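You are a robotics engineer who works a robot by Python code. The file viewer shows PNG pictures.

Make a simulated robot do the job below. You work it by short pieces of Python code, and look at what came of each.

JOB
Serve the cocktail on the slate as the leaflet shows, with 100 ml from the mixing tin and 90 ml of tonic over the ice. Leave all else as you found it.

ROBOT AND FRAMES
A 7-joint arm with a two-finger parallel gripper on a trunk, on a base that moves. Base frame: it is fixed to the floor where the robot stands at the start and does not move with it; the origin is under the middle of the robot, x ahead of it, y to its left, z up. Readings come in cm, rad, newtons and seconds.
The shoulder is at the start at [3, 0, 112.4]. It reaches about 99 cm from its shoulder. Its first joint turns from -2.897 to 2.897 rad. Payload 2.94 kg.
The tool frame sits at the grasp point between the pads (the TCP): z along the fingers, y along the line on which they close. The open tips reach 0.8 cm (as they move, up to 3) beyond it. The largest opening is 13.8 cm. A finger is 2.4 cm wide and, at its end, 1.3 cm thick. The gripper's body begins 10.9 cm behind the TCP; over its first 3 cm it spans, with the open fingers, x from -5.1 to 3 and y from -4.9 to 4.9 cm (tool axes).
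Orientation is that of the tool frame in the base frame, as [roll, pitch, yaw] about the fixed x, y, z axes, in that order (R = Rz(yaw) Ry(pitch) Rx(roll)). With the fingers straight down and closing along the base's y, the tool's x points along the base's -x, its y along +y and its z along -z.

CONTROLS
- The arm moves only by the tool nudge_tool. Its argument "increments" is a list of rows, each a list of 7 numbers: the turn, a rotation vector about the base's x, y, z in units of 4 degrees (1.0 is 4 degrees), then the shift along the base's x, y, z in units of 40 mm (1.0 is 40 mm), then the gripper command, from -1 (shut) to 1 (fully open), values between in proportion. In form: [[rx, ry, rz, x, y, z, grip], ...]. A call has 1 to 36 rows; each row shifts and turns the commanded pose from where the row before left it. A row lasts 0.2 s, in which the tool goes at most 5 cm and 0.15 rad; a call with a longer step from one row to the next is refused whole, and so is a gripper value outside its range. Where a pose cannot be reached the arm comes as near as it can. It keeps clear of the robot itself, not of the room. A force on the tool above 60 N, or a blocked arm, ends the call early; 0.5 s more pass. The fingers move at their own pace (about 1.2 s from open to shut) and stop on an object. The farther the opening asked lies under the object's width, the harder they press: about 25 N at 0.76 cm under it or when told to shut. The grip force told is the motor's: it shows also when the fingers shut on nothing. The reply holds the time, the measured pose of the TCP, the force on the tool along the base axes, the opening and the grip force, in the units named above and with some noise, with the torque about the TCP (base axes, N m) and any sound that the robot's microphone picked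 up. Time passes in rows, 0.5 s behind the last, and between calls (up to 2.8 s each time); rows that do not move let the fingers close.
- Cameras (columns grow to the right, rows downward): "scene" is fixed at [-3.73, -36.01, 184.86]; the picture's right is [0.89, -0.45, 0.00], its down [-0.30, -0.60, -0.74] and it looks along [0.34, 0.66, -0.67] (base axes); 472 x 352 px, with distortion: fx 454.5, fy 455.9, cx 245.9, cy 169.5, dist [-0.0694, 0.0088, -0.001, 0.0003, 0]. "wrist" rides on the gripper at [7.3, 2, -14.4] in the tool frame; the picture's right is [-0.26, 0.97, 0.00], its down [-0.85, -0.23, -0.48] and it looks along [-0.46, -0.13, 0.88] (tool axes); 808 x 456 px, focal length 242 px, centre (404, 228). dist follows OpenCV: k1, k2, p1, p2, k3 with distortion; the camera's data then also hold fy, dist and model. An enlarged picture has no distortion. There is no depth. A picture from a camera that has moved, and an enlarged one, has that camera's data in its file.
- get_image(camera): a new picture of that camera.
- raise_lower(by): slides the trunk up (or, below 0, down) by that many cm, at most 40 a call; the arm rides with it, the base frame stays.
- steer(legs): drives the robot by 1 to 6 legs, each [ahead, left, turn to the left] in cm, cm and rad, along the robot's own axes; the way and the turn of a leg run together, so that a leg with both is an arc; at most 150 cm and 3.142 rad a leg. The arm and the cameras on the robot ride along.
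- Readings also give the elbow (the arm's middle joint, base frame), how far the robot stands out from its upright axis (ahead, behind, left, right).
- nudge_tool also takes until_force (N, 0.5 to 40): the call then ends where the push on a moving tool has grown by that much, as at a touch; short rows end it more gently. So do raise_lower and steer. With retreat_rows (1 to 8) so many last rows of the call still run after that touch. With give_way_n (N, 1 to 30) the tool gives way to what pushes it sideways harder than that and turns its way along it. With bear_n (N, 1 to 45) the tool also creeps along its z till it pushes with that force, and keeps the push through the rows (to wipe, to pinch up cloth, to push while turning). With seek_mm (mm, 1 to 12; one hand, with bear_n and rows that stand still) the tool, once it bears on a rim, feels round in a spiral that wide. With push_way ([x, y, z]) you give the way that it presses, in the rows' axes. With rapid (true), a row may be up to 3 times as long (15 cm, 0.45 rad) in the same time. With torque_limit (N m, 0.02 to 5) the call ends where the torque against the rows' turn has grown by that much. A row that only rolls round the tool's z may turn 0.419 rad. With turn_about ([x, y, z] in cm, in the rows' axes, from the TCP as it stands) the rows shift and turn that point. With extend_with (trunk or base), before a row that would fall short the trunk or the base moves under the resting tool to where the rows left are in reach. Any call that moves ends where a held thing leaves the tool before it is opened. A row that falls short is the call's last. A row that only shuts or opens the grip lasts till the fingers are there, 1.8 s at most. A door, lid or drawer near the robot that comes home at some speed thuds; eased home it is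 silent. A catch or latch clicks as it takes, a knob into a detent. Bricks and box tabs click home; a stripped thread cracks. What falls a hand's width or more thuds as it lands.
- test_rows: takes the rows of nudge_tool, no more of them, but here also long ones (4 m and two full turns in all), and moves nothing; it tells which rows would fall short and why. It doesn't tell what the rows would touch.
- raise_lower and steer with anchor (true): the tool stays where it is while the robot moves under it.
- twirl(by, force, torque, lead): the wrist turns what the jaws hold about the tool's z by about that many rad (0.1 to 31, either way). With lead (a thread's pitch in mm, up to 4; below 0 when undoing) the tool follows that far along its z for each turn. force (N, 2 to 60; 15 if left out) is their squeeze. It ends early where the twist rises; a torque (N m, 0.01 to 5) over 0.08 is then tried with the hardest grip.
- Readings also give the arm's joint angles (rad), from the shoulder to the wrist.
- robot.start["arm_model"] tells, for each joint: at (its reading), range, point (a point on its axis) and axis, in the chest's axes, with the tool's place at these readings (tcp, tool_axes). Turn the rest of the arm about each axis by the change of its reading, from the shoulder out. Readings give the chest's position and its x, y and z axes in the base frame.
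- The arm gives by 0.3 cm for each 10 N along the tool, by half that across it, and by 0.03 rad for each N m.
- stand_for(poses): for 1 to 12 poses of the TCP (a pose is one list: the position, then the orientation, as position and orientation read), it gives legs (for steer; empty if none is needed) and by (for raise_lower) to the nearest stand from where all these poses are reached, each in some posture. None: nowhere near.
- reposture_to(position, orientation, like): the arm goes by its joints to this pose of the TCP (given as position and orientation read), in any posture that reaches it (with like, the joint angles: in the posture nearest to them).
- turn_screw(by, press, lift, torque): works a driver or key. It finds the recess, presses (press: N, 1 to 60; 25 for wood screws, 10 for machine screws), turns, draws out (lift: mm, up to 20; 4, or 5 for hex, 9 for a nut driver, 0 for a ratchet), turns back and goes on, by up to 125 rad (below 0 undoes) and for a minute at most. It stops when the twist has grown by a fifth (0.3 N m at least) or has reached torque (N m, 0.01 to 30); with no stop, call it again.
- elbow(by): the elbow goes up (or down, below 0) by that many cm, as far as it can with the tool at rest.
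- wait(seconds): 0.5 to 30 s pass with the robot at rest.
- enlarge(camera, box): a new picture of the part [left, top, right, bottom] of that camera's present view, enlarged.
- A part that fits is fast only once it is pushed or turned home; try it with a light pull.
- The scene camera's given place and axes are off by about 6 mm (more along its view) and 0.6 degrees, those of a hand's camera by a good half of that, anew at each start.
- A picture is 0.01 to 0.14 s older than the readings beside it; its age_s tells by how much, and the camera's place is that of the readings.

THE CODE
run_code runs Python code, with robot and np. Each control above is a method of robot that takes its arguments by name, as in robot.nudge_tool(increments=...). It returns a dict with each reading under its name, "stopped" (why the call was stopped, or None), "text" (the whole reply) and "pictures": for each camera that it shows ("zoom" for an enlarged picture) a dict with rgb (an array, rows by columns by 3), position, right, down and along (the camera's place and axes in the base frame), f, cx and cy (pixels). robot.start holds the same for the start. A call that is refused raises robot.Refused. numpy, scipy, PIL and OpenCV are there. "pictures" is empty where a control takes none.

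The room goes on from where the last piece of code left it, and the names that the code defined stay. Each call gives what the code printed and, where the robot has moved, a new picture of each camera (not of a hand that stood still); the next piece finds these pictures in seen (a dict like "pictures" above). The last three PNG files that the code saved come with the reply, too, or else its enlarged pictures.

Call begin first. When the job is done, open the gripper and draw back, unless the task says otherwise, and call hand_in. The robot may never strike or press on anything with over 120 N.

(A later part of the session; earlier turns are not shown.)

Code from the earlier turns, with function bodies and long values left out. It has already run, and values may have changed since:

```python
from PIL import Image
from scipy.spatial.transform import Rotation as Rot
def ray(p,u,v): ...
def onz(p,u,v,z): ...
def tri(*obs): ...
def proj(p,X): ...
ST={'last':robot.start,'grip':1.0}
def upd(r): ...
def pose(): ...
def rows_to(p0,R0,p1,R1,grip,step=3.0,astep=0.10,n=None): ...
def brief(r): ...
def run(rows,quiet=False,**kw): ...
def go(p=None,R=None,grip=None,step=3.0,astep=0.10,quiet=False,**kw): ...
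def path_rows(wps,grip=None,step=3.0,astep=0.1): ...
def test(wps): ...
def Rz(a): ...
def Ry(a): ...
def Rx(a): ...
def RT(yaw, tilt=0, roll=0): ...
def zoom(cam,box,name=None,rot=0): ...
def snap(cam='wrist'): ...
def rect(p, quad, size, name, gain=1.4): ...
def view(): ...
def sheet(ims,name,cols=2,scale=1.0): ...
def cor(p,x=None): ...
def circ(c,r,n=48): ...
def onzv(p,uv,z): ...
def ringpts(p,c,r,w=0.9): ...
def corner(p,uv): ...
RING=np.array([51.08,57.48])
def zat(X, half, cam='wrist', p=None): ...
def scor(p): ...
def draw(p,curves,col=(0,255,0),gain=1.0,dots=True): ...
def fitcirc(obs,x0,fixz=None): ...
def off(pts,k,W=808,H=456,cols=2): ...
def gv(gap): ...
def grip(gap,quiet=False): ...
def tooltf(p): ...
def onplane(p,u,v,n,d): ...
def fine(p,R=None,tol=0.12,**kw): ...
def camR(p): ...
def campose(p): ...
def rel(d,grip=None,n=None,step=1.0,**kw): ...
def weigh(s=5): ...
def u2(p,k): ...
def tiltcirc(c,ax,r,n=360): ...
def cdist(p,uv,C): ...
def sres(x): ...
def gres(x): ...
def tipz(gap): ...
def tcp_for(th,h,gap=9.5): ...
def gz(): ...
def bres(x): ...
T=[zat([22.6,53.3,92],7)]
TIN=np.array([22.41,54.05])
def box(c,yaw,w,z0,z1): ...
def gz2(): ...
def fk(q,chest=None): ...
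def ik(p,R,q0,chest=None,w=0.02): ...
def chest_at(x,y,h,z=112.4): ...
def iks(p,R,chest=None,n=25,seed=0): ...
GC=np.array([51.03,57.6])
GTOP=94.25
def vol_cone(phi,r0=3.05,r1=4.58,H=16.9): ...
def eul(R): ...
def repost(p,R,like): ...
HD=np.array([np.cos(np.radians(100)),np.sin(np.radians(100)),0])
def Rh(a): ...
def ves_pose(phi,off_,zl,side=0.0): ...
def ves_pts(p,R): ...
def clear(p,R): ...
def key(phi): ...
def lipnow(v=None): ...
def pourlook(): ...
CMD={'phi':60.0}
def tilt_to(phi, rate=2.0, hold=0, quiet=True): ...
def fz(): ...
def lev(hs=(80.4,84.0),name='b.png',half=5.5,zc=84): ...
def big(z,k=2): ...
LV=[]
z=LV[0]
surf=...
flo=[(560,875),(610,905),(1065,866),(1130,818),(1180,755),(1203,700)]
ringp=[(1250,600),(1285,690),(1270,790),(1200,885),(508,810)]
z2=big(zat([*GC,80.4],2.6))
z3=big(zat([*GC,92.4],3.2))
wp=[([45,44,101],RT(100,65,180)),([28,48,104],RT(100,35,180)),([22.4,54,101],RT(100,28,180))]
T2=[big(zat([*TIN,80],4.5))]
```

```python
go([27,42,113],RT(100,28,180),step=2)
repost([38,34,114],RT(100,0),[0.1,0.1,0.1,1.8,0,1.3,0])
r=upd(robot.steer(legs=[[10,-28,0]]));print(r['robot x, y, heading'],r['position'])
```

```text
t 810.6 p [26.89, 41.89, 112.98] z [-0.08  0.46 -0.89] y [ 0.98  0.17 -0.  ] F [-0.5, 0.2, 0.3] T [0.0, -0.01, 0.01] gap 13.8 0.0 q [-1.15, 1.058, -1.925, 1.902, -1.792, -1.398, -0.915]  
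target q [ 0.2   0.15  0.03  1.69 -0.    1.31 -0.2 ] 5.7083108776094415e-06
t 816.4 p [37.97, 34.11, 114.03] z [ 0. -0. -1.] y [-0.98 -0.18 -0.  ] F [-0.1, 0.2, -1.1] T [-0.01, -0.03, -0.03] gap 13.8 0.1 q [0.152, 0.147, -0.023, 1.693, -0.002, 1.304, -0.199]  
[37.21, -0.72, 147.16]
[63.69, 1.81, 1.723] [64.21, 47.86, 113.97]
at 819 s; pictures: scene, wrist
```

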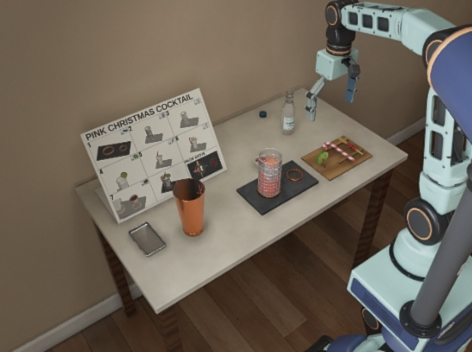

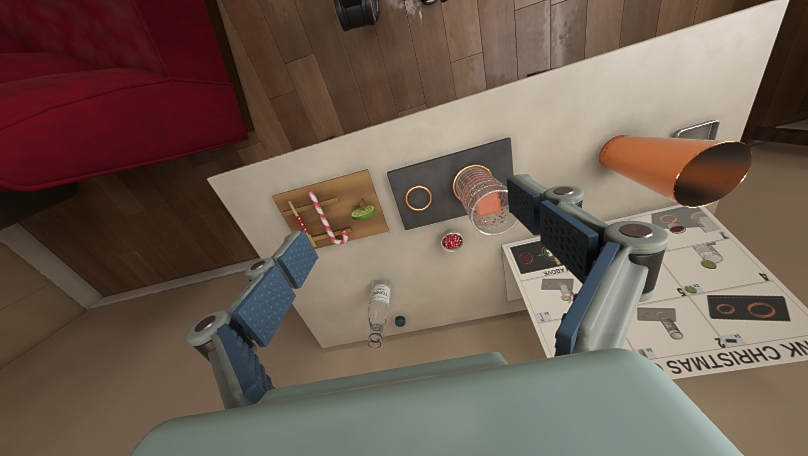

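```python
BT=[]
for p,R in [([74,70,98],RT(100,25)),([83,73,100],RT(140,25)),([65,75,101],RT(60,22))]:
    t=robot.test_rows(increments=[[float(x) for x in a] for a in path_rows([(p,R)],step=1000,astep=1.0)])
    if 'every row is in reach' not in t['text']:
        print(p,t['text']);continue
    go(p,R,step=2);view();BT.append(zat([73.5,84,87.5],10))
sheet(BT,'a.png')
Image.fromarray(big(zat([73.5,84,87],9,'scene'))['rgb']).save('b.png')
```

```text
t 822.8 p [73.87, 70.02, 98.15] z [-0.08  0.42 -0.91] y [-0.98 -0.17  0.  ] F [-0.3, 0.1, 0.7] T [-0.02, -0.05, 0.01] gap 13.8 0.1 q [0.417, 0.642, 0.047, 1.501, 0.253, 0.611, -0.588]  
t 825.4 p [82.91, 73.01, 99.88] z [-0.32  0.27 -0.91] y [-0.65 -0.76 -0.  ] F [0.6, 0.2, -0.1] T [-0.04, -0.01, 0.0] gap 13.8 0.0 q [0.691, 1.023, 0.276, 0.764, 0.19, 1.244, -1.328]  
t 829.1 p [65.04, 74.9, 101.12] z [ 0.19  0.33 -0.93] y [-0.87  0.5  -0.  ] F [0.0, -1.3, 0.1] T [-0.02, 0.03, 0.03] gap 13.8 0.0 q [-0.103, 0.796, -0.367, 1.162, 0.073, 0.881, 0.522]
at 830 s; pictures: scene, wrist, a.png, b.png
```

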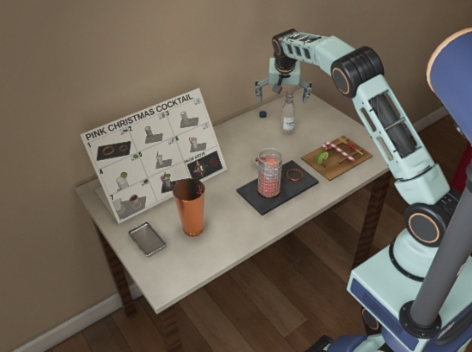

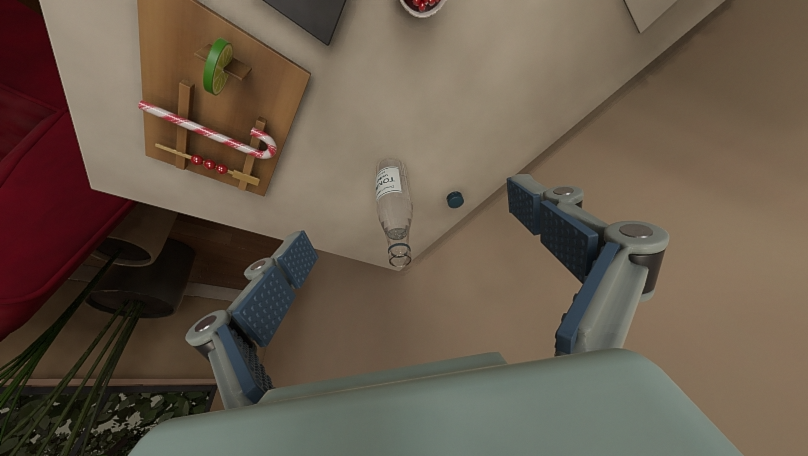

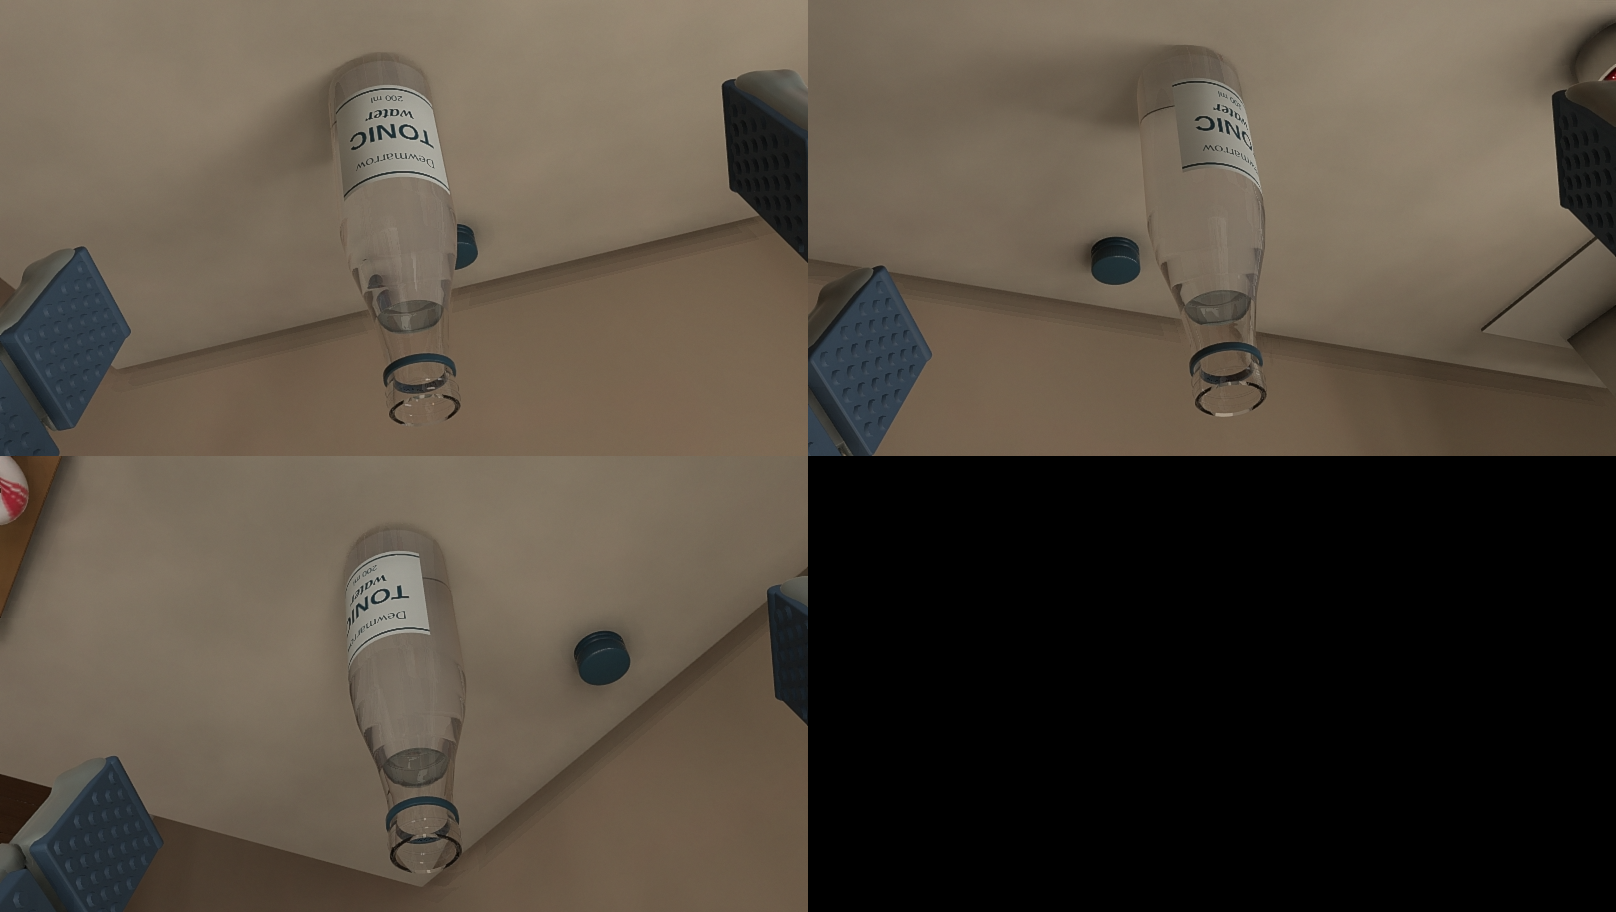

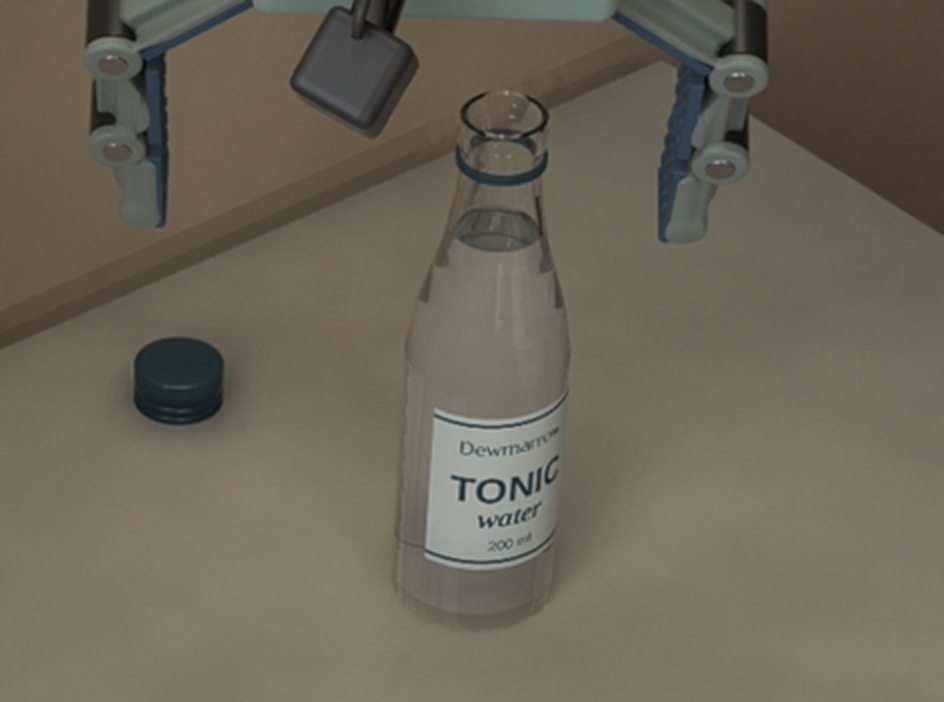

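```python
m=fitcirc([(BT[0],[(388,412),(424,388),(461,403),(425,426)]),(BT[1],off([(1194,402),(1228,380),(1267,394),(1230,417)],1)),(BT[2],off([(389,855),(425,833),(462,850),(426,873)],2))],[73.5,84,95.5,1.3]);print('mouth',m)
l=fitcirc([(BT[0],[(378,319),(410,299),(444,312),(412,333)]),(BT[1],off([(1186,309),(1218,290),(1252,303),(1219,325)],1)),(BT[2],off([(383,767),(415,748),(448,764),(416,787)],2))],[73.5,84,92,1.3]);print('level',l)
BC=m[0][:2]
def prof_from(p,uvs,c):
    out=[]
    for u,v in uvs:
        o,d=ray(p,u,v);s=-((o[:2]-c)@d[:2])/(d[:2]@d[:2]);X=o+s*d;out.append((round(X[2],2),round(np.linalg.norm(X[:2]-c),2)))
    return out
print(prof_from(BT[0],[(329,85),(333,150),(341,235),(352,275),(372,320),(383,365),(430,80),(447,165),(458,235),(455,280),(451,330),(456,365)],BC))
print(prof_from(BT[2],off([(346,555),(346,620),(349,690),(362,735),(380,772),(386,815),(446,555),(458,620),(466,690),(462,735),(454,775),(458,815)],2),BC))
```

```text
mouth (array([73.82, 84.2 , 95.85,  1.44]), 0.13657736097538434)
level (array([73.82, 84.17, 91.79,  1.32]), 0.12263386381926873)
[(np.float64(77.48), np.float64(2.46)), (np.float64(82.16), np.float64(2.55)), (np.float64(87.36), np.float64(2.52)), (np.float64(89.53), np.float64(2.21)), (np.float64(91.81), np.float64(1.58)), (np.float64(93.88), np.float64(1.34)), (np.float64(78.28), np.float64(2.73)), (np.float64(84.21), np.float64(2.69)), (np.float64(88.29), np.float64(2.54)), (np.float64(90.51), np.float64(2.04)), (np.float64(92.79), np.float64(1.5)), (np.float64(94.34), np.float64(1.45))]
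[(np.float64(77.27), np.float64(2.36)), (np.float64(82.48), np.float64(2.5)), (np.float64(87.2), np.float64(2.5)), (np.float64(89.84), np.float64(2.04)), (np.float64(91.86), np.float64(1.4)), (np.float64(94.0), np.float64(1.29)), (np.float64(78.26), np.float64(2.83)), (np.float64(83.4), np.float64(2.83)), (np.float64(87.98), np.float64(2.62)), (np.float64(90.45), np.float64(2.13)), (np.float64(92.44), np.float64(1.55)), (np.float64(94.39), np.float64(1.48))]
at 830 s; pictures: none, as the robot has not moved
```

```python
BC=np.array([73.72,84.27])
Rs=RT(100,73,180);zt=Rs[:,2]
PD=-np.array([HD[1],-HD[0],0])      # pour toward the left
def Rh(a):return Rot.from_rotvec(-np.radians(a)*HD).as_matrix()
BG=np.r_[BC,85.8];Pb=BG+zt*2.3
VES={'rim':Rs.T@(np.r_[BC,95.8]-Pb),'R':1.3,'prof':[(0,1.45),(2,1.45),(4,1.6),(6,2.2),(8.3,2.62),(17.8,2.62)],'gap':5.2}
KEY=[(0,-12,103),(20,-8,102),(35,-4.5,100),(45,-2.5,98.5),(55,-1.4,97.4),(65,-1.2,96.6),(75,-1.2,96.1),(100,-1.2,95.8)]
for a in (0,20,35,45,55,60,65,70,75,80,85,90,95):print(a,key(a)[0],clear(*key(a)))
wA=[([68,62,108],RT(100,35,0)),([70,64,108],RT(100,73,0)),([70,64,108],RT(100,73,80)),([72,66,105],RT(100,73,150)),(Pb-zt*16+[0,0,5],Rs),(Pb-zt*13,Rs)]
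wB=[(Pb,Rs),(Pb+[0,0,7],Rs),([68,68,94],Rs)]+[key(a) for a in (0,20,45,65,80,95)]
test(wA+wB)
def vol_bottle(phi):
    pr=np.array([(0,1.1),(2,1.1),(4,1.32),(6,1.93),(8.3,2.36),(17.2,2.36)]);d=np.linspace(0,17.2,500);r=np.interp(d,pr[:,0],pr[:,1]);a=np.radians(phi)
    x0=np.clip((1.1-d/np.tan(a))/r,-1,1);return np.trapezoid(r*r*(np.arccos(x0)-x0*np.sqrt(1-x0*x0)),d)
print([(a,round(vol_bottle(a))) for a in (10,40,50,55,60,65,70,72,74,76,78,80,82,84,86,88,90)])
```

```text
0 [63.75 62.08 92.33] (4.8, 85.3)
20 [63.32 62.   92.42] (3.85, 84.9)
35 [62.16 61.8  92.  ] (2.63, 84.7)
45 [61.45 61.67 91.87] (1.64, 85.1)
55 [61.37 61.66 92.34] (0.86, 86.2)
60 [61.67 61.71 92.79] (0.81, 87.0)
65 [61.9  61.75 93.27] (0.74, 87.9)
70 [62.14 61.79 93.92] (0.8, 88.7)
75 [62.31 61.82 94.59] (0.87, 89.4)
80 [62.4  61.84 95.47] (1.07, 90.3)
85 [62.41 61.84 96.34] (1.27, 91.3)
90 [62.34 61.83 97.22] (1.47, 92.3)
95 [62.19 61.8  98.09] (1.46, 92.5)
every row is in reach
[(10, 222), (40, 219), (50, 218), (55, 217), (60, 215), (65, 212), (70, 204), (72, 199), (74, 192), (76, 182), (78, 169), (80, 151), (82, 130), (84, 107), (86, 85), (88, 62), (90, 42)]
at 830 s; pictures: scene, wrist
```

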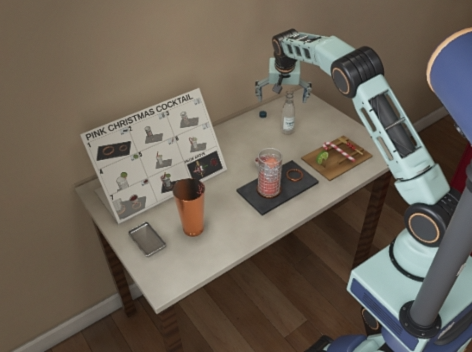

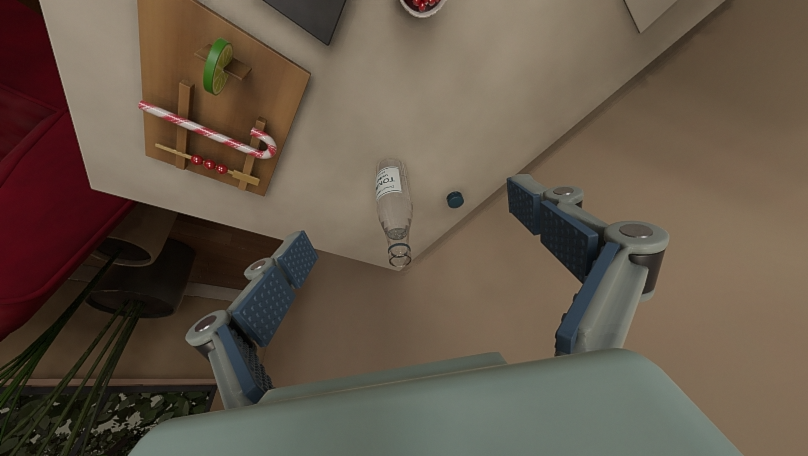

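```python
KEY=[(0,-12,105),(20,-8,104),(35,-4.5,102),(45,-2.5,100),(55,-1.4,98.2),(65,-1.2,97.1),(75,-1.2,96.5),(85,-1.2,96.1),(100,-1.2,96.0)]
ST['grip']=gv(9)
for w in wA:
    r=go(w[0],w[1],step=2.5,astep=0.12);print(r['elbow'])
    if r['stopped'] or 'short' in r['text']:break
v=view();z=big(zat([*BC,87],9.5))
Image.fromarray(draw(z,[circ([*BC,95.8],1.42,30),circ([*BC,78.1],2.6,40),circ([*BC,86],2.6,40)],gain=1.4)).save('a.png');BV=z
```

```text
t 831.6 p [68.15, 62.05, 108.11] z [-0.09  0.57 -0.82] y [-0.99 -0.17 -0.  ] F [-0.1, 0.1, -0.9] T [0.04, -0.04, 0.03] gap 9.03 0.1 q [0.422, 0.232, 0.108, 1.913, 0.394, 0.447, -0.653]  
[65.73, 15.85, 146.24]
t 833.7 p [70.09, 64.09, 107.93] z [-0.17  0.94 -0.3 ] y [-0.98 -0.18  0.01] F [-1.1, 1.1, 0.5] T [0.03, -0.01, 0.0] gap 9.03 0.0 q [0.819, 0.375, 0.384, 2.278, 2.519, 0.761, -2.955]  
[72.12, 18.19, 144.42]
t 836.6 p [69.78, 63.85, 107.98] z [-0.16  0.94 -0.29] y [-0.22  0.26  0.94] F [-0.5, -0.4, 0.2] T [0.0, -0.01, 0.01] gap 9.03 0.0 q [0.981, 0.394, 0.574, 2.286, 2.573, 0.719, -1.656]  
[73.94, 17.08, 144.16]
t 839.2 p [72.2, 66.13, 105.12] z [-0.17  0.94 -0.29] y [0.82 0.3  0.48] F [-0.1, 0.6, -0.3] T [0.0, 0.0, -0.01] gap 9.03 0.1 q [1.244, 0.663, 0.866, 2.197, 2.634, 0.63, -0.754]  
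[83.38, 17.95, 139.5]
t 840.7 p [75.57, 71.48, 94.8] z [-0.17  0.94 -0.29] y [0.98 0.17 0.  ] F [-0.3, 0.2, -0.3] T [-0.02, 0.0, -0.04] gap 9.03 0.1 q [1.244, 1.107, 0.881, 1.95, 2.604, 0.578, -0.538]  
[91.46, 22.05, 126.12]
t 842.3 p [75.63, 74.25, 88.86] z [-0.16  0.94 -0.29] y [0.99 0.17 0.  ] F [0.3, -0.9, 0.8] T [0.0, -0.04, 0.01] gap 9.03 0.1 q [1.154, 1.258, 0.824, 1.803, 2.559, 0.595, -0.553]  
[91.18, 25.73, 120.99]
at 843 s; pictures: scene, wrist, a.png
```

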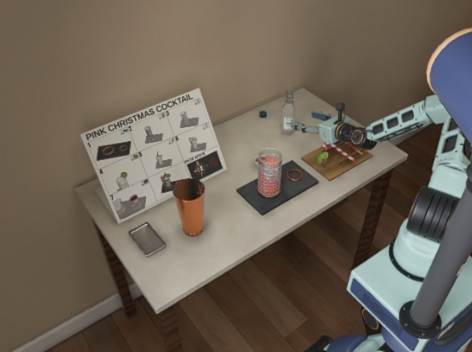

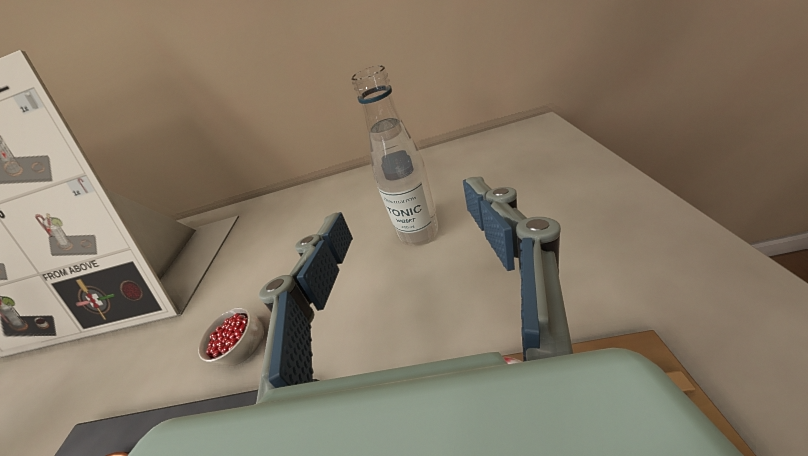

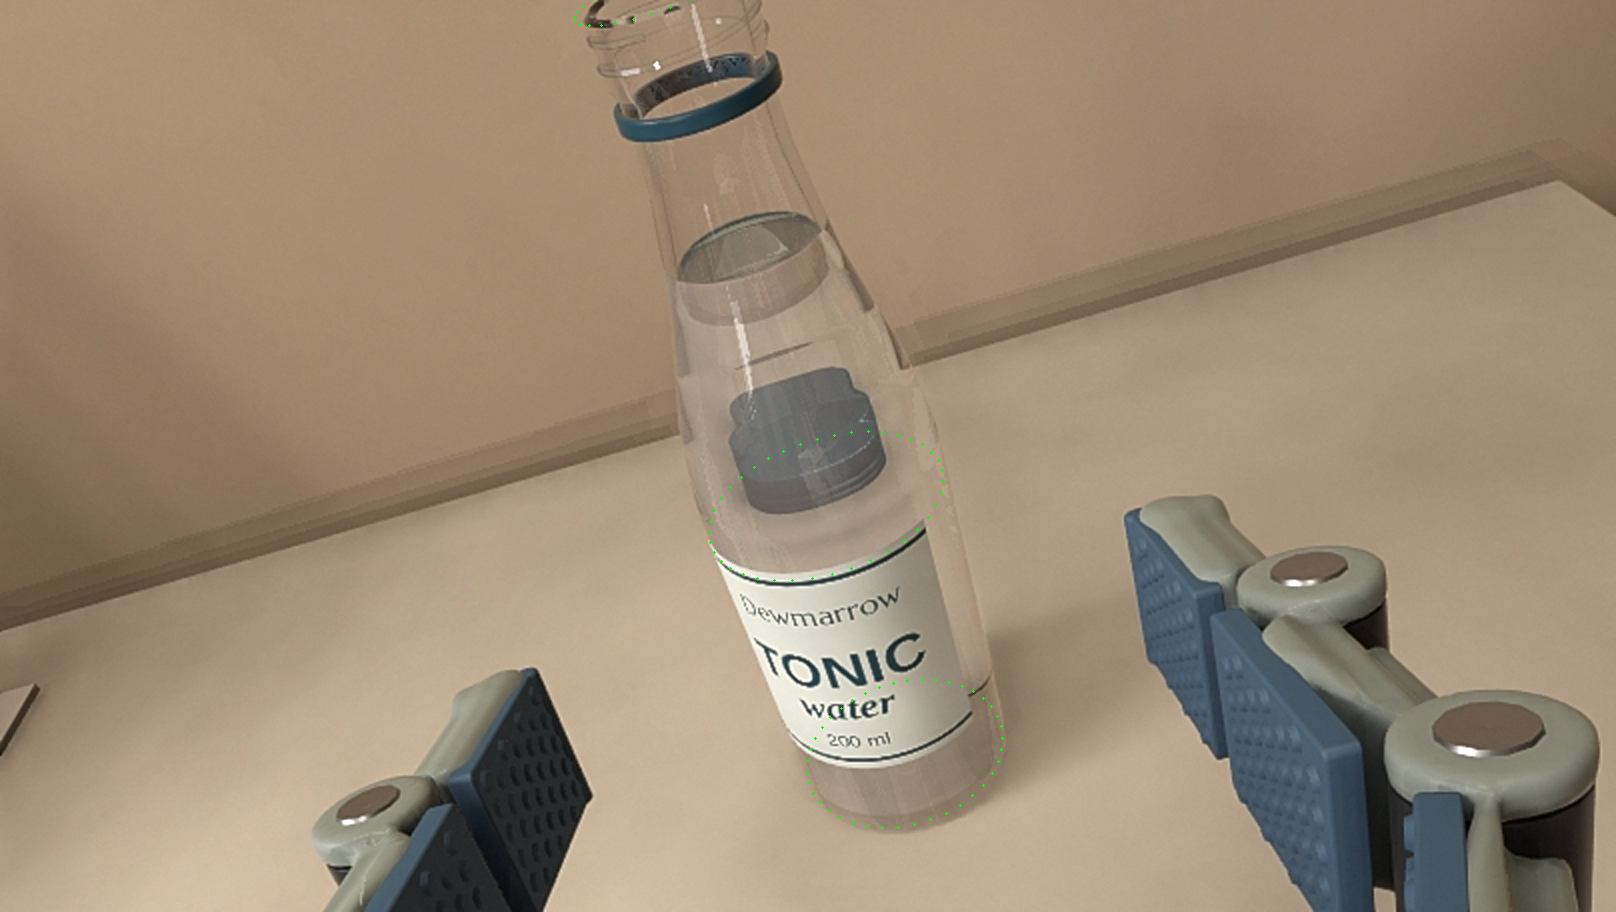

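```python
BC=np.array([73.78,84.27]);BG=np.r_[BC,85.8];Pb=BG+zt*2.3
wB=[(Pb,Rs),(Pb+[0,0,7],Rs),([68,68,95],Rs)]+[key(a) for a in (0,20,45,65,80,95)]
test(wB+[key(a) for a in (65,45,20,0)]+[([68,68,95],Rs),(Pb+[0,0,7],Rs),(Pb,Rs)])
r=go(Pb-zt*3,Rs,step=1.0,until_force=4);print(r['elbow'])
r=fine(Pb,Rs,step=0.6,until_force=4)
v=view();print(campose(v)[0],Pb)
z=big(cor(robot.enlarge(camera='wrist',box=[150,0,650,380])['pictures']['zoom']))
Image.fromarray(draw(z,[circ([*BC,95.8],1.42,30),circ([*BC,78.1],2.6,40),circ([*BC,86],2.6,40)],gain=1.4)).save('a.png')
Image.fromarray(big(zat([75,72,85],12,'scene'))['rgb']).save('b.png')
```

```text
would fall short: row 5, 6, 7, 8, 9, 10, 11, 12, 13 (row 5: joint 5 at its end (1 is at the shoulder); short by 0.4 cm and 0.209 rad; another posture of the arm reaches the last pose; with extend_with the robot looks for a place from which the rows are in reach)
t 847.2 p [73.93, 83.73, 86.02] z [-0.17  0.94 -0.29] y [ 0.98  0.17 -0.  ] F [0.0, -0.3, 0.6] T [-0.01, 0.02, 0.03] gap 9.03 0.0 q [0.969, 1.426, 0.855, 1.422, 2.508, 0.442, -0.499]  
[87.45, 31.06, 114.84]
t 849.6 p [73.28, 86.53, 85.13] z [-0.16  0.94 -0.29] y [0.98 0.17 0.01] F [0.3, 0.1, 0.3] T [0.02, 0.01, -0.02] gap 9.03 0.0 q [0.901, 1.477, 0.876, 1.283, 2.499, 0.377, -0.494]  
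[73.36 86.67 85.15] [73.4  86.44 85.13]
at 850 s; pictures: scene, wrist, a.png, b.png
```

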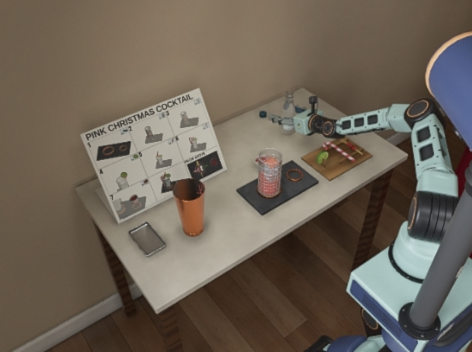

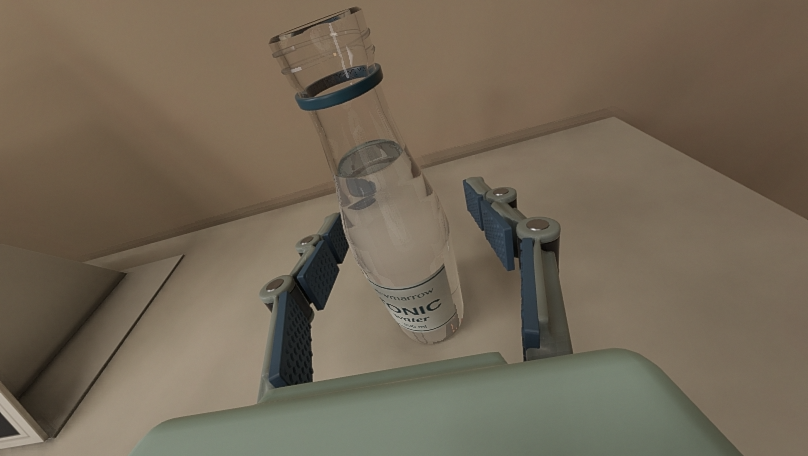

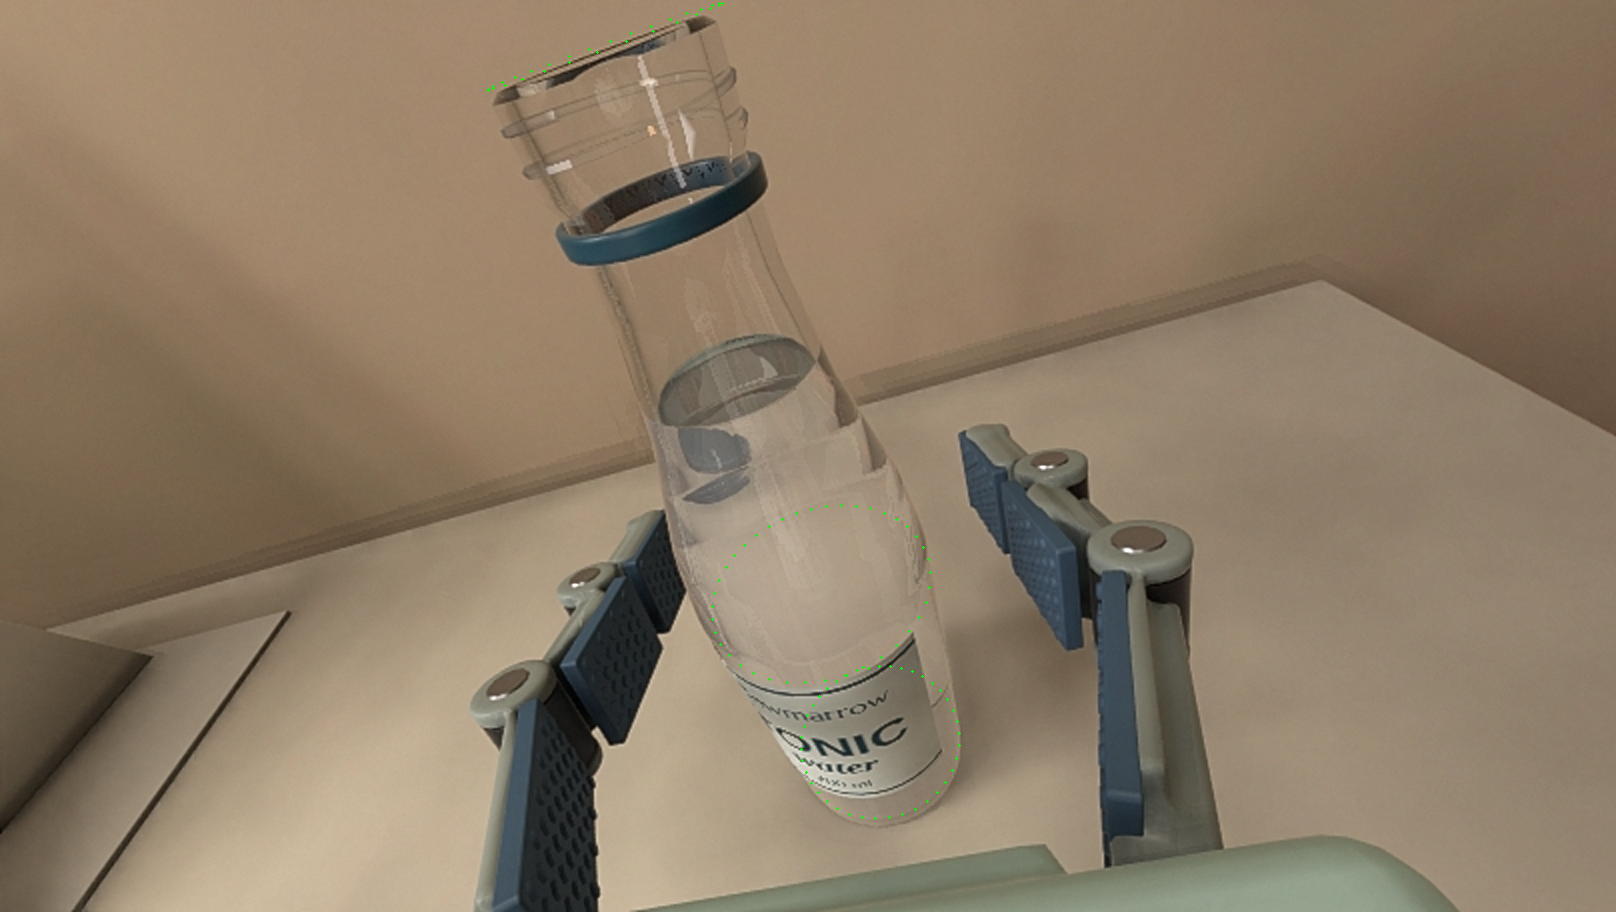

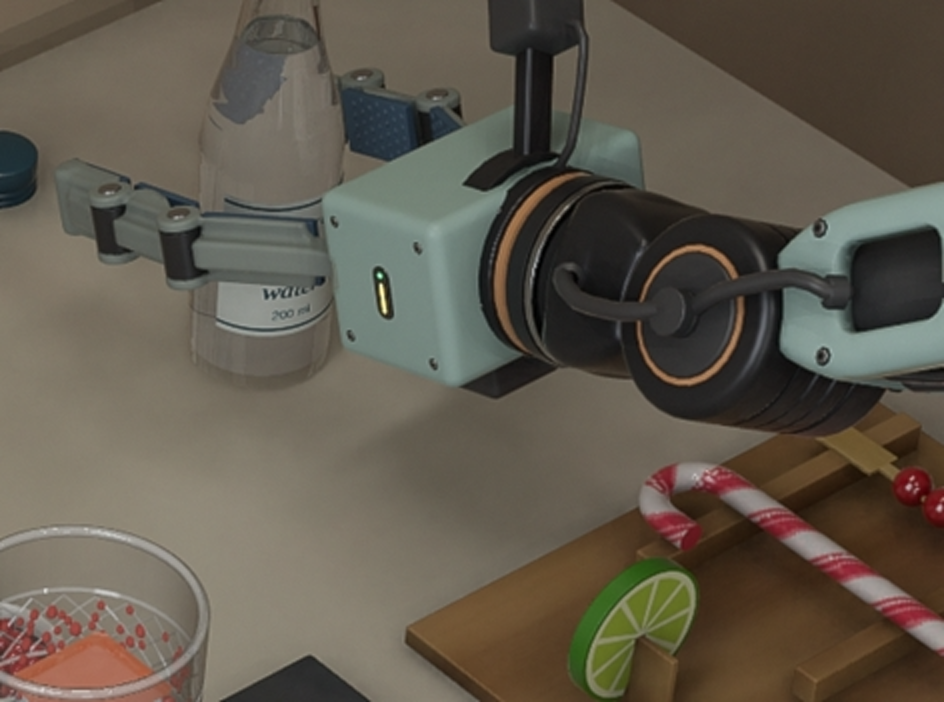

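```python
go(Pb-zt*11,Rs,step=1.5,quiet=True)
go([74,70,110],Rs,step=2.5)
q=np.array(ST['last']['joint angles']);like=q.copy();like[4]-=np.pi;like[5]*=-1;like[6]+=np.pi;print(like)
repost([74,70,110],Rs,like)
test([(Pb-zt*13,Rs)]+wB+[key(a) for a in (65,45,20,0)]+[([68,68,95],Rs),(Pb+[0,0,7],Rs),(Pb,Rs)])
```

```text
t 854.6 p [74.05, 69.87, 110.11] z [-0.16  0.94 -0.29] y [ 0.98  0.17 -0.  ] F [-0.1, 0.1, -0.2] T [-0.01, 0.0, 0.01] gap 9.03 0.0 q [1.306, 0.658, 0.977, 2.044, 2.599, 0.438, -0.157]  
[ 1.31  0.66  0.98  2.04 -0.54 -0.44  2.98]
target q [ 1.3   0.66  0.97  2.04 -0.54 -0.44  2.98] 3.187952425359828e-07
t 859.1 p [74.08, 70.08, 109.97] z [-0.17  0.94 -0.29] y [0.98 0.17 0.  ] F [-0.6, 0.1, 0.6] T [0.01, -0.01, 0.0] gap 9.03 0.0 q [1.34, 0.707, 1.038, 2.039, -0.478, -0.414, 2.873]  
[84.88, 16.47, 138.41]
every row is in reach
at 859 s; pictures: scene, wrist
```

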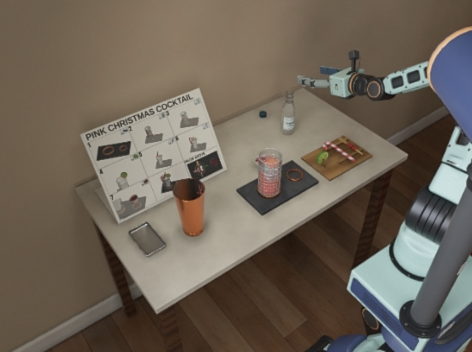

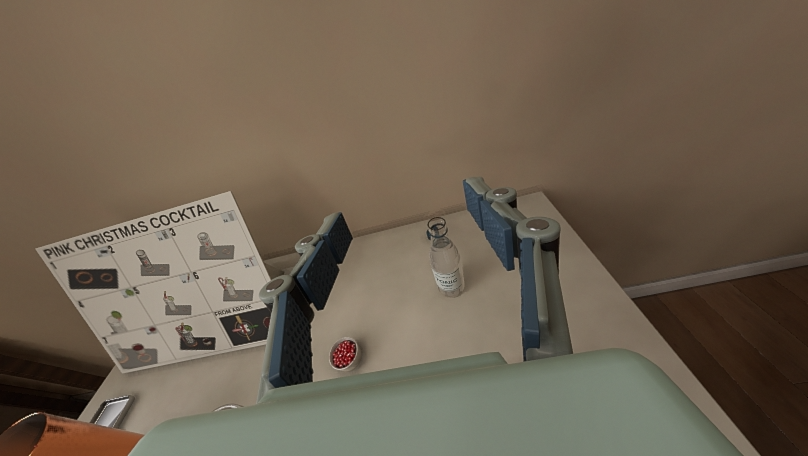

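```python
r=go(Pb-zt*12,Rs,step=2.0);print(r['elbow'])
r=go(Pb-zt*3,Rs,step=1.0,until_force=4,quiet=True)
r=fine(Pb,Rs,step=0.6,until_force=4)
r=run([[0,0,0,0,0,0,gv(g)] for g in (7.5,6.4,5.8,5.3,4.8,4.2,3,3,3)])
BPICK=pose();v=view();BPICKc=campose(v);print(BPICKc[0])
B=[v];weigh(1)
rel([0,0,1.0],step=0.25);B.append(snap());weigh(2);B.append(snap());FB=[weigh(30)];B.append(snap());brief(ST['last'])
sheet(B,'a.png')
```

```text
t 861.8 p [75.31, 74.99, 88.71] z [-0.17  0.94 -0.29] y [0.98 0.17 0.  ] F [-0.5, 0.0, -0.3] T [0.0, -0.02, -0.02] gap 9.03 0.1 q [1.182, 1.33, 0.888, 1.768, -0.574, -0.548, 2.501]  
[92.21, 24.87, 118.72]
t 867.9 p [73.46, 86.54, 85.13] z [-0.17  0.94 -0.29] y [ 0.98  0.17 -0.  ] F [0.6, 1.1, 0.3] T [-0.01, -0.01, -0.02] gap 9.03 0.1 q [0.93, 1.513, 0.937, 1.283, -0.614, -0.351, 2.557]  
t 871.1 p [73.45, 86.51, 85.13] z [-0.17  0.94 -0.29] y [ 0.98  0.18 -0.  ] F [0.0, -0.8, 0.0] T [-0.02, 0.08, -0.02] gap 4.74 17.8 q [0.939, 1.524, 0.949, 1.281, -0.637, -0.342, 2.559]  
[73.54 86.57 85.34]
mean force [-0.2, -0.15, -0.21] T [-0.02, 0.09, 0.0] t 872.6
t 873.8 p [73.44, 86.6, 86.17] z [-0.17  0.94 -0.29] y [0.98 0.18 0.  ] F [-0.7, 0.3, -3.6] T [0.09, 0.0, -0.01] gap 4.74 17.5 q [0.941, 1.499, 0.948, 1.295, -0.614, -0.344, 2.552]  
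mean force [0.11, 0.05, -3.63] T [0.12, 0.03, -0.03] t 875.8
mean force [-0.02, 0.03, -3.68] T [0.09, 0.06, 0.0] t 905.8
t 905.8 p [73.43, 86.6, 86.15] z [-0.17  0.94 -0.29] y [0.98 0.18 0.  ] F [-0.6, 0.3, -3.2] T [0.09, 0.06, 0.0] gap 4.74 17.5 q [0.941, 1.501, 0.948, 1.295, -0.616, -0.344, 2.553]
at 906 s; pictures: scene, wrist, a.png
```

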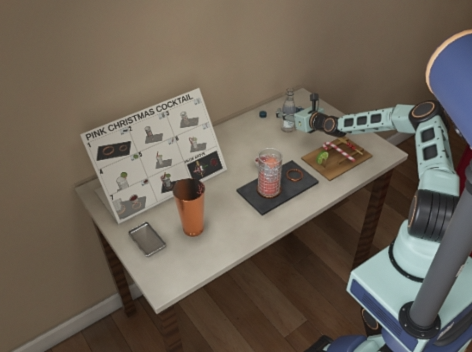

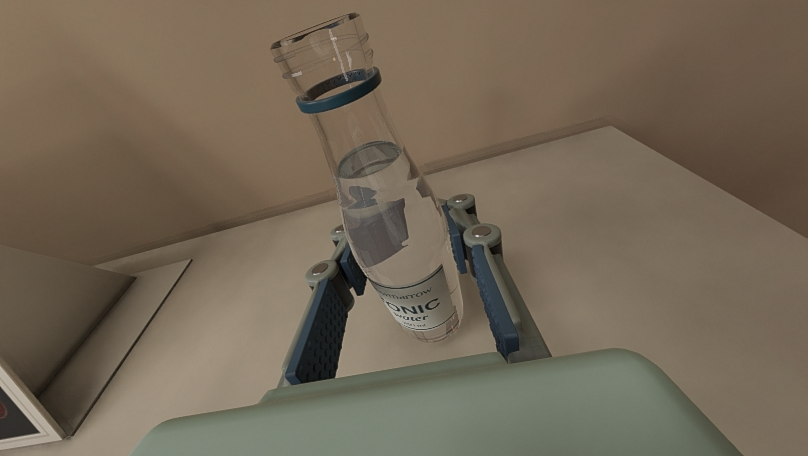

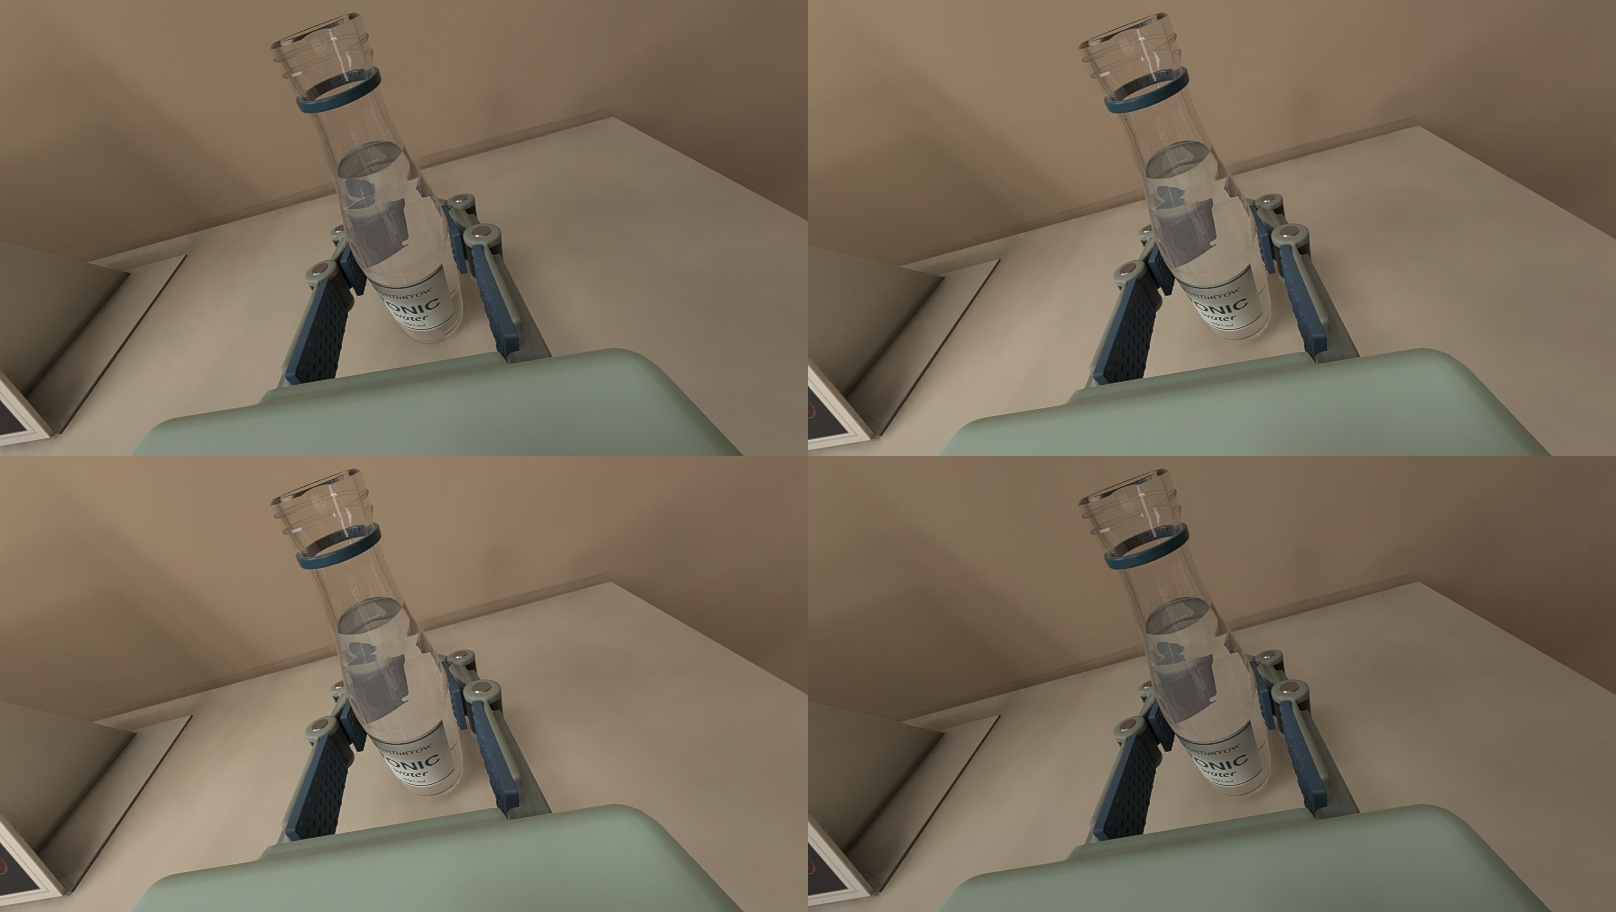

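```python
VES['rim']=Rs.T@(np.r_[BC,95.72]-np.array([73.47,86.5,85.17]));print(VES['rim'])
r=run(path_rows([(Pb+[0,0,7],Rs),([68,68,95],Rs),key(0)],step=1.0))
FB+=[weigh(30),weigh(30)]
r=run(path_rows([key(a) for a in range(5,56,5)],step=0.8,astep=0.03));CMD['phi']=55.0
FB+=[weigh(30)];print(np.mean(FB,0)[2]*1000)
v=snap();c,ax=lipnow(v);lipnow()
Image.fromarray(draw(cor(v),[circ([*GC,GTOP],3.88,50),tiltcirc(c,ax,VES['R'],30)],gain=1.3)).save('a.png')
def sz():
    return big(zat([GC[0]+1,GC[1],90],8.5,'scene'))
z=sz();Image.fromarray(draw(z,[circ([*GC,GTOP],3.88,50),tiltcirc(c,ax,VES['R'],30)],gain=1.2)).save('b.png')
```

```text
[ 9.43 -0.08 -5.24]
t 913.2 p [63.94, 62.06, 94.45] z [-0.17  0.94 -0.3 ] y [0.98 0.17 0.  ] F [0.1, 1.0, -3.4] T [0.08, 0.04, 0.0] gap 4.74 17.1 q [1.134, 1.035, 0.878, 2.349, -0.253, -0.979, 2.396]  
mean force [0.04, 0.02, -3.67] T [0.08, -0.01, -0.01] t 943.2
mean force [0.05, 0.01, -3.66] T [0.09, 0.0, -0.02] t 973.2
t 980.3 p [61.42, 61.53, 93.21] z [ 0.07  0.98 -0.17] y [0.57 0.1  0.82] F [0.2, 0.0, -3.8] T [0.08, 0.02, 0.03] gap 4.74 17.5 q [0.62, 1.028, 0.581, 2.344, 0.016, -1.538, 1.667]  
mean force [0.0, 0.03, -3.64] T [0.09, 0.02, 0.02] t 1010.4
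-3662.5
tilt 54.91 lip along -1.44 side 0.01 above 4.06 axis side -0.003
tilt 54.83 lip along -1.40 side -0.09 above 3.94 axis side -0.002
at 1010 s; pictures: scene, wrist, a.png, b.png
```

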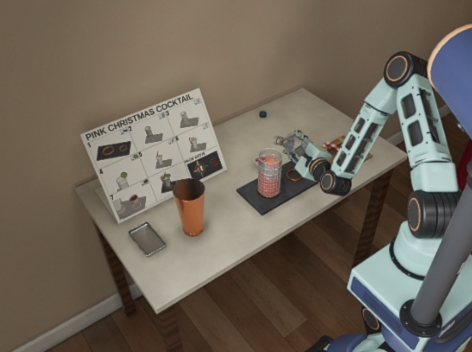

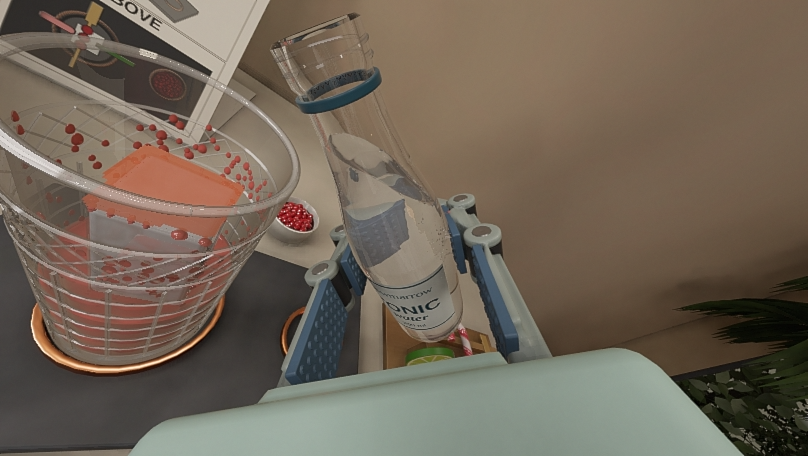

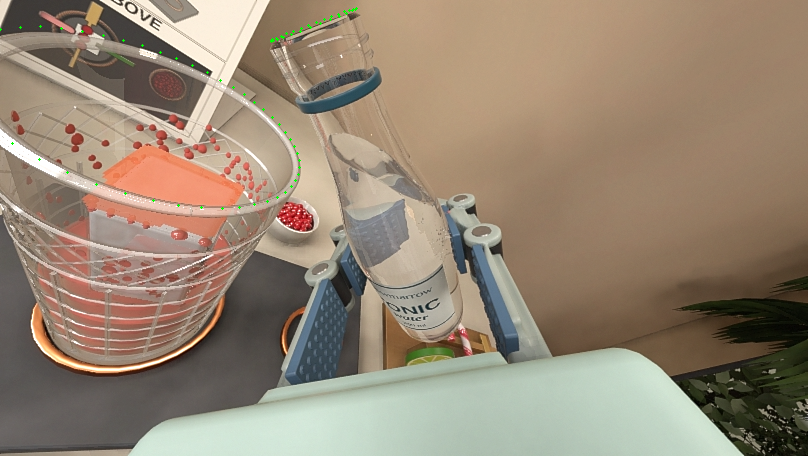

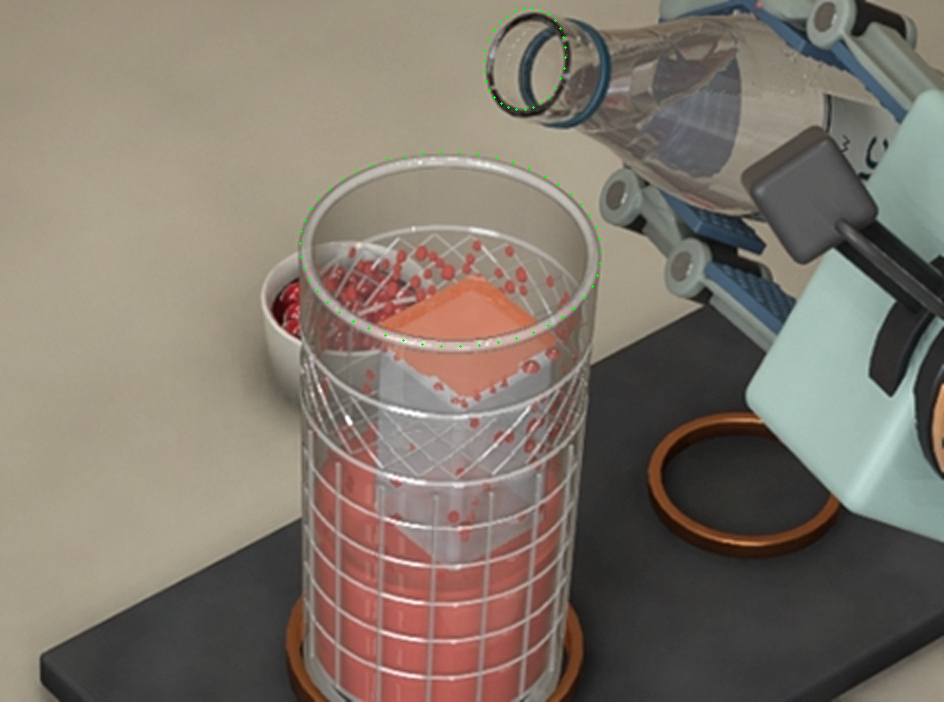

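```python
def lz():
    z=scor(robot.enlarge(camera='scene',box=[240,140,318,198])['pictures']['zoom']);return z
def lvlimg(z,hs,k=2,crop=(100,0,640,702)):
    q=big(z,k);im=draw(q,[circ([*GC,h],3.4+0.025*(h-85),60) for h in hs],gain=1.2);return im[crop[1]:crop[3],crop[0]:crop[2]]
def wz():
    z=robot.enlarge(camera='wrist',box=[100,0,420,200])['pictures']['zoom'];return np.clip(z['rgb']*1.25,0,255).astype(np.uint8)
LZ0=lz();fr=[];fw=[]
tilt_to(68,3);fw.append(wz());lipnow()
for a in (73,76,79):
    tilt_to(a,1.5);fr.append(lvlimg(lz(),(85.1,88.7)));fw.append(wz());lipnow()
weigh(4)
sheet(fr,'a.png',cols=3);sheet(fw,'b.png',cols=2)
```

```text
tilt 67.78 lip along -1.16 side 0.03 above 2.74 axis side 0.002
tilt 72.70 lip along -1.02 side 0.04 above 2.60 axis side 0.001
tilt 75.95 lip along -1.10 side -0.04 above 2.43 axis side -0.0
tilt 78.74 lip along -1.18 side 0.12 above 2.15 axis side 0.001
mean force [-0.02, 0.16, -3.3] T [0.08, 0.02, -0.03] t 1029.5
at 1030 s; pictures: scene, wrist, a.png, b.png
```

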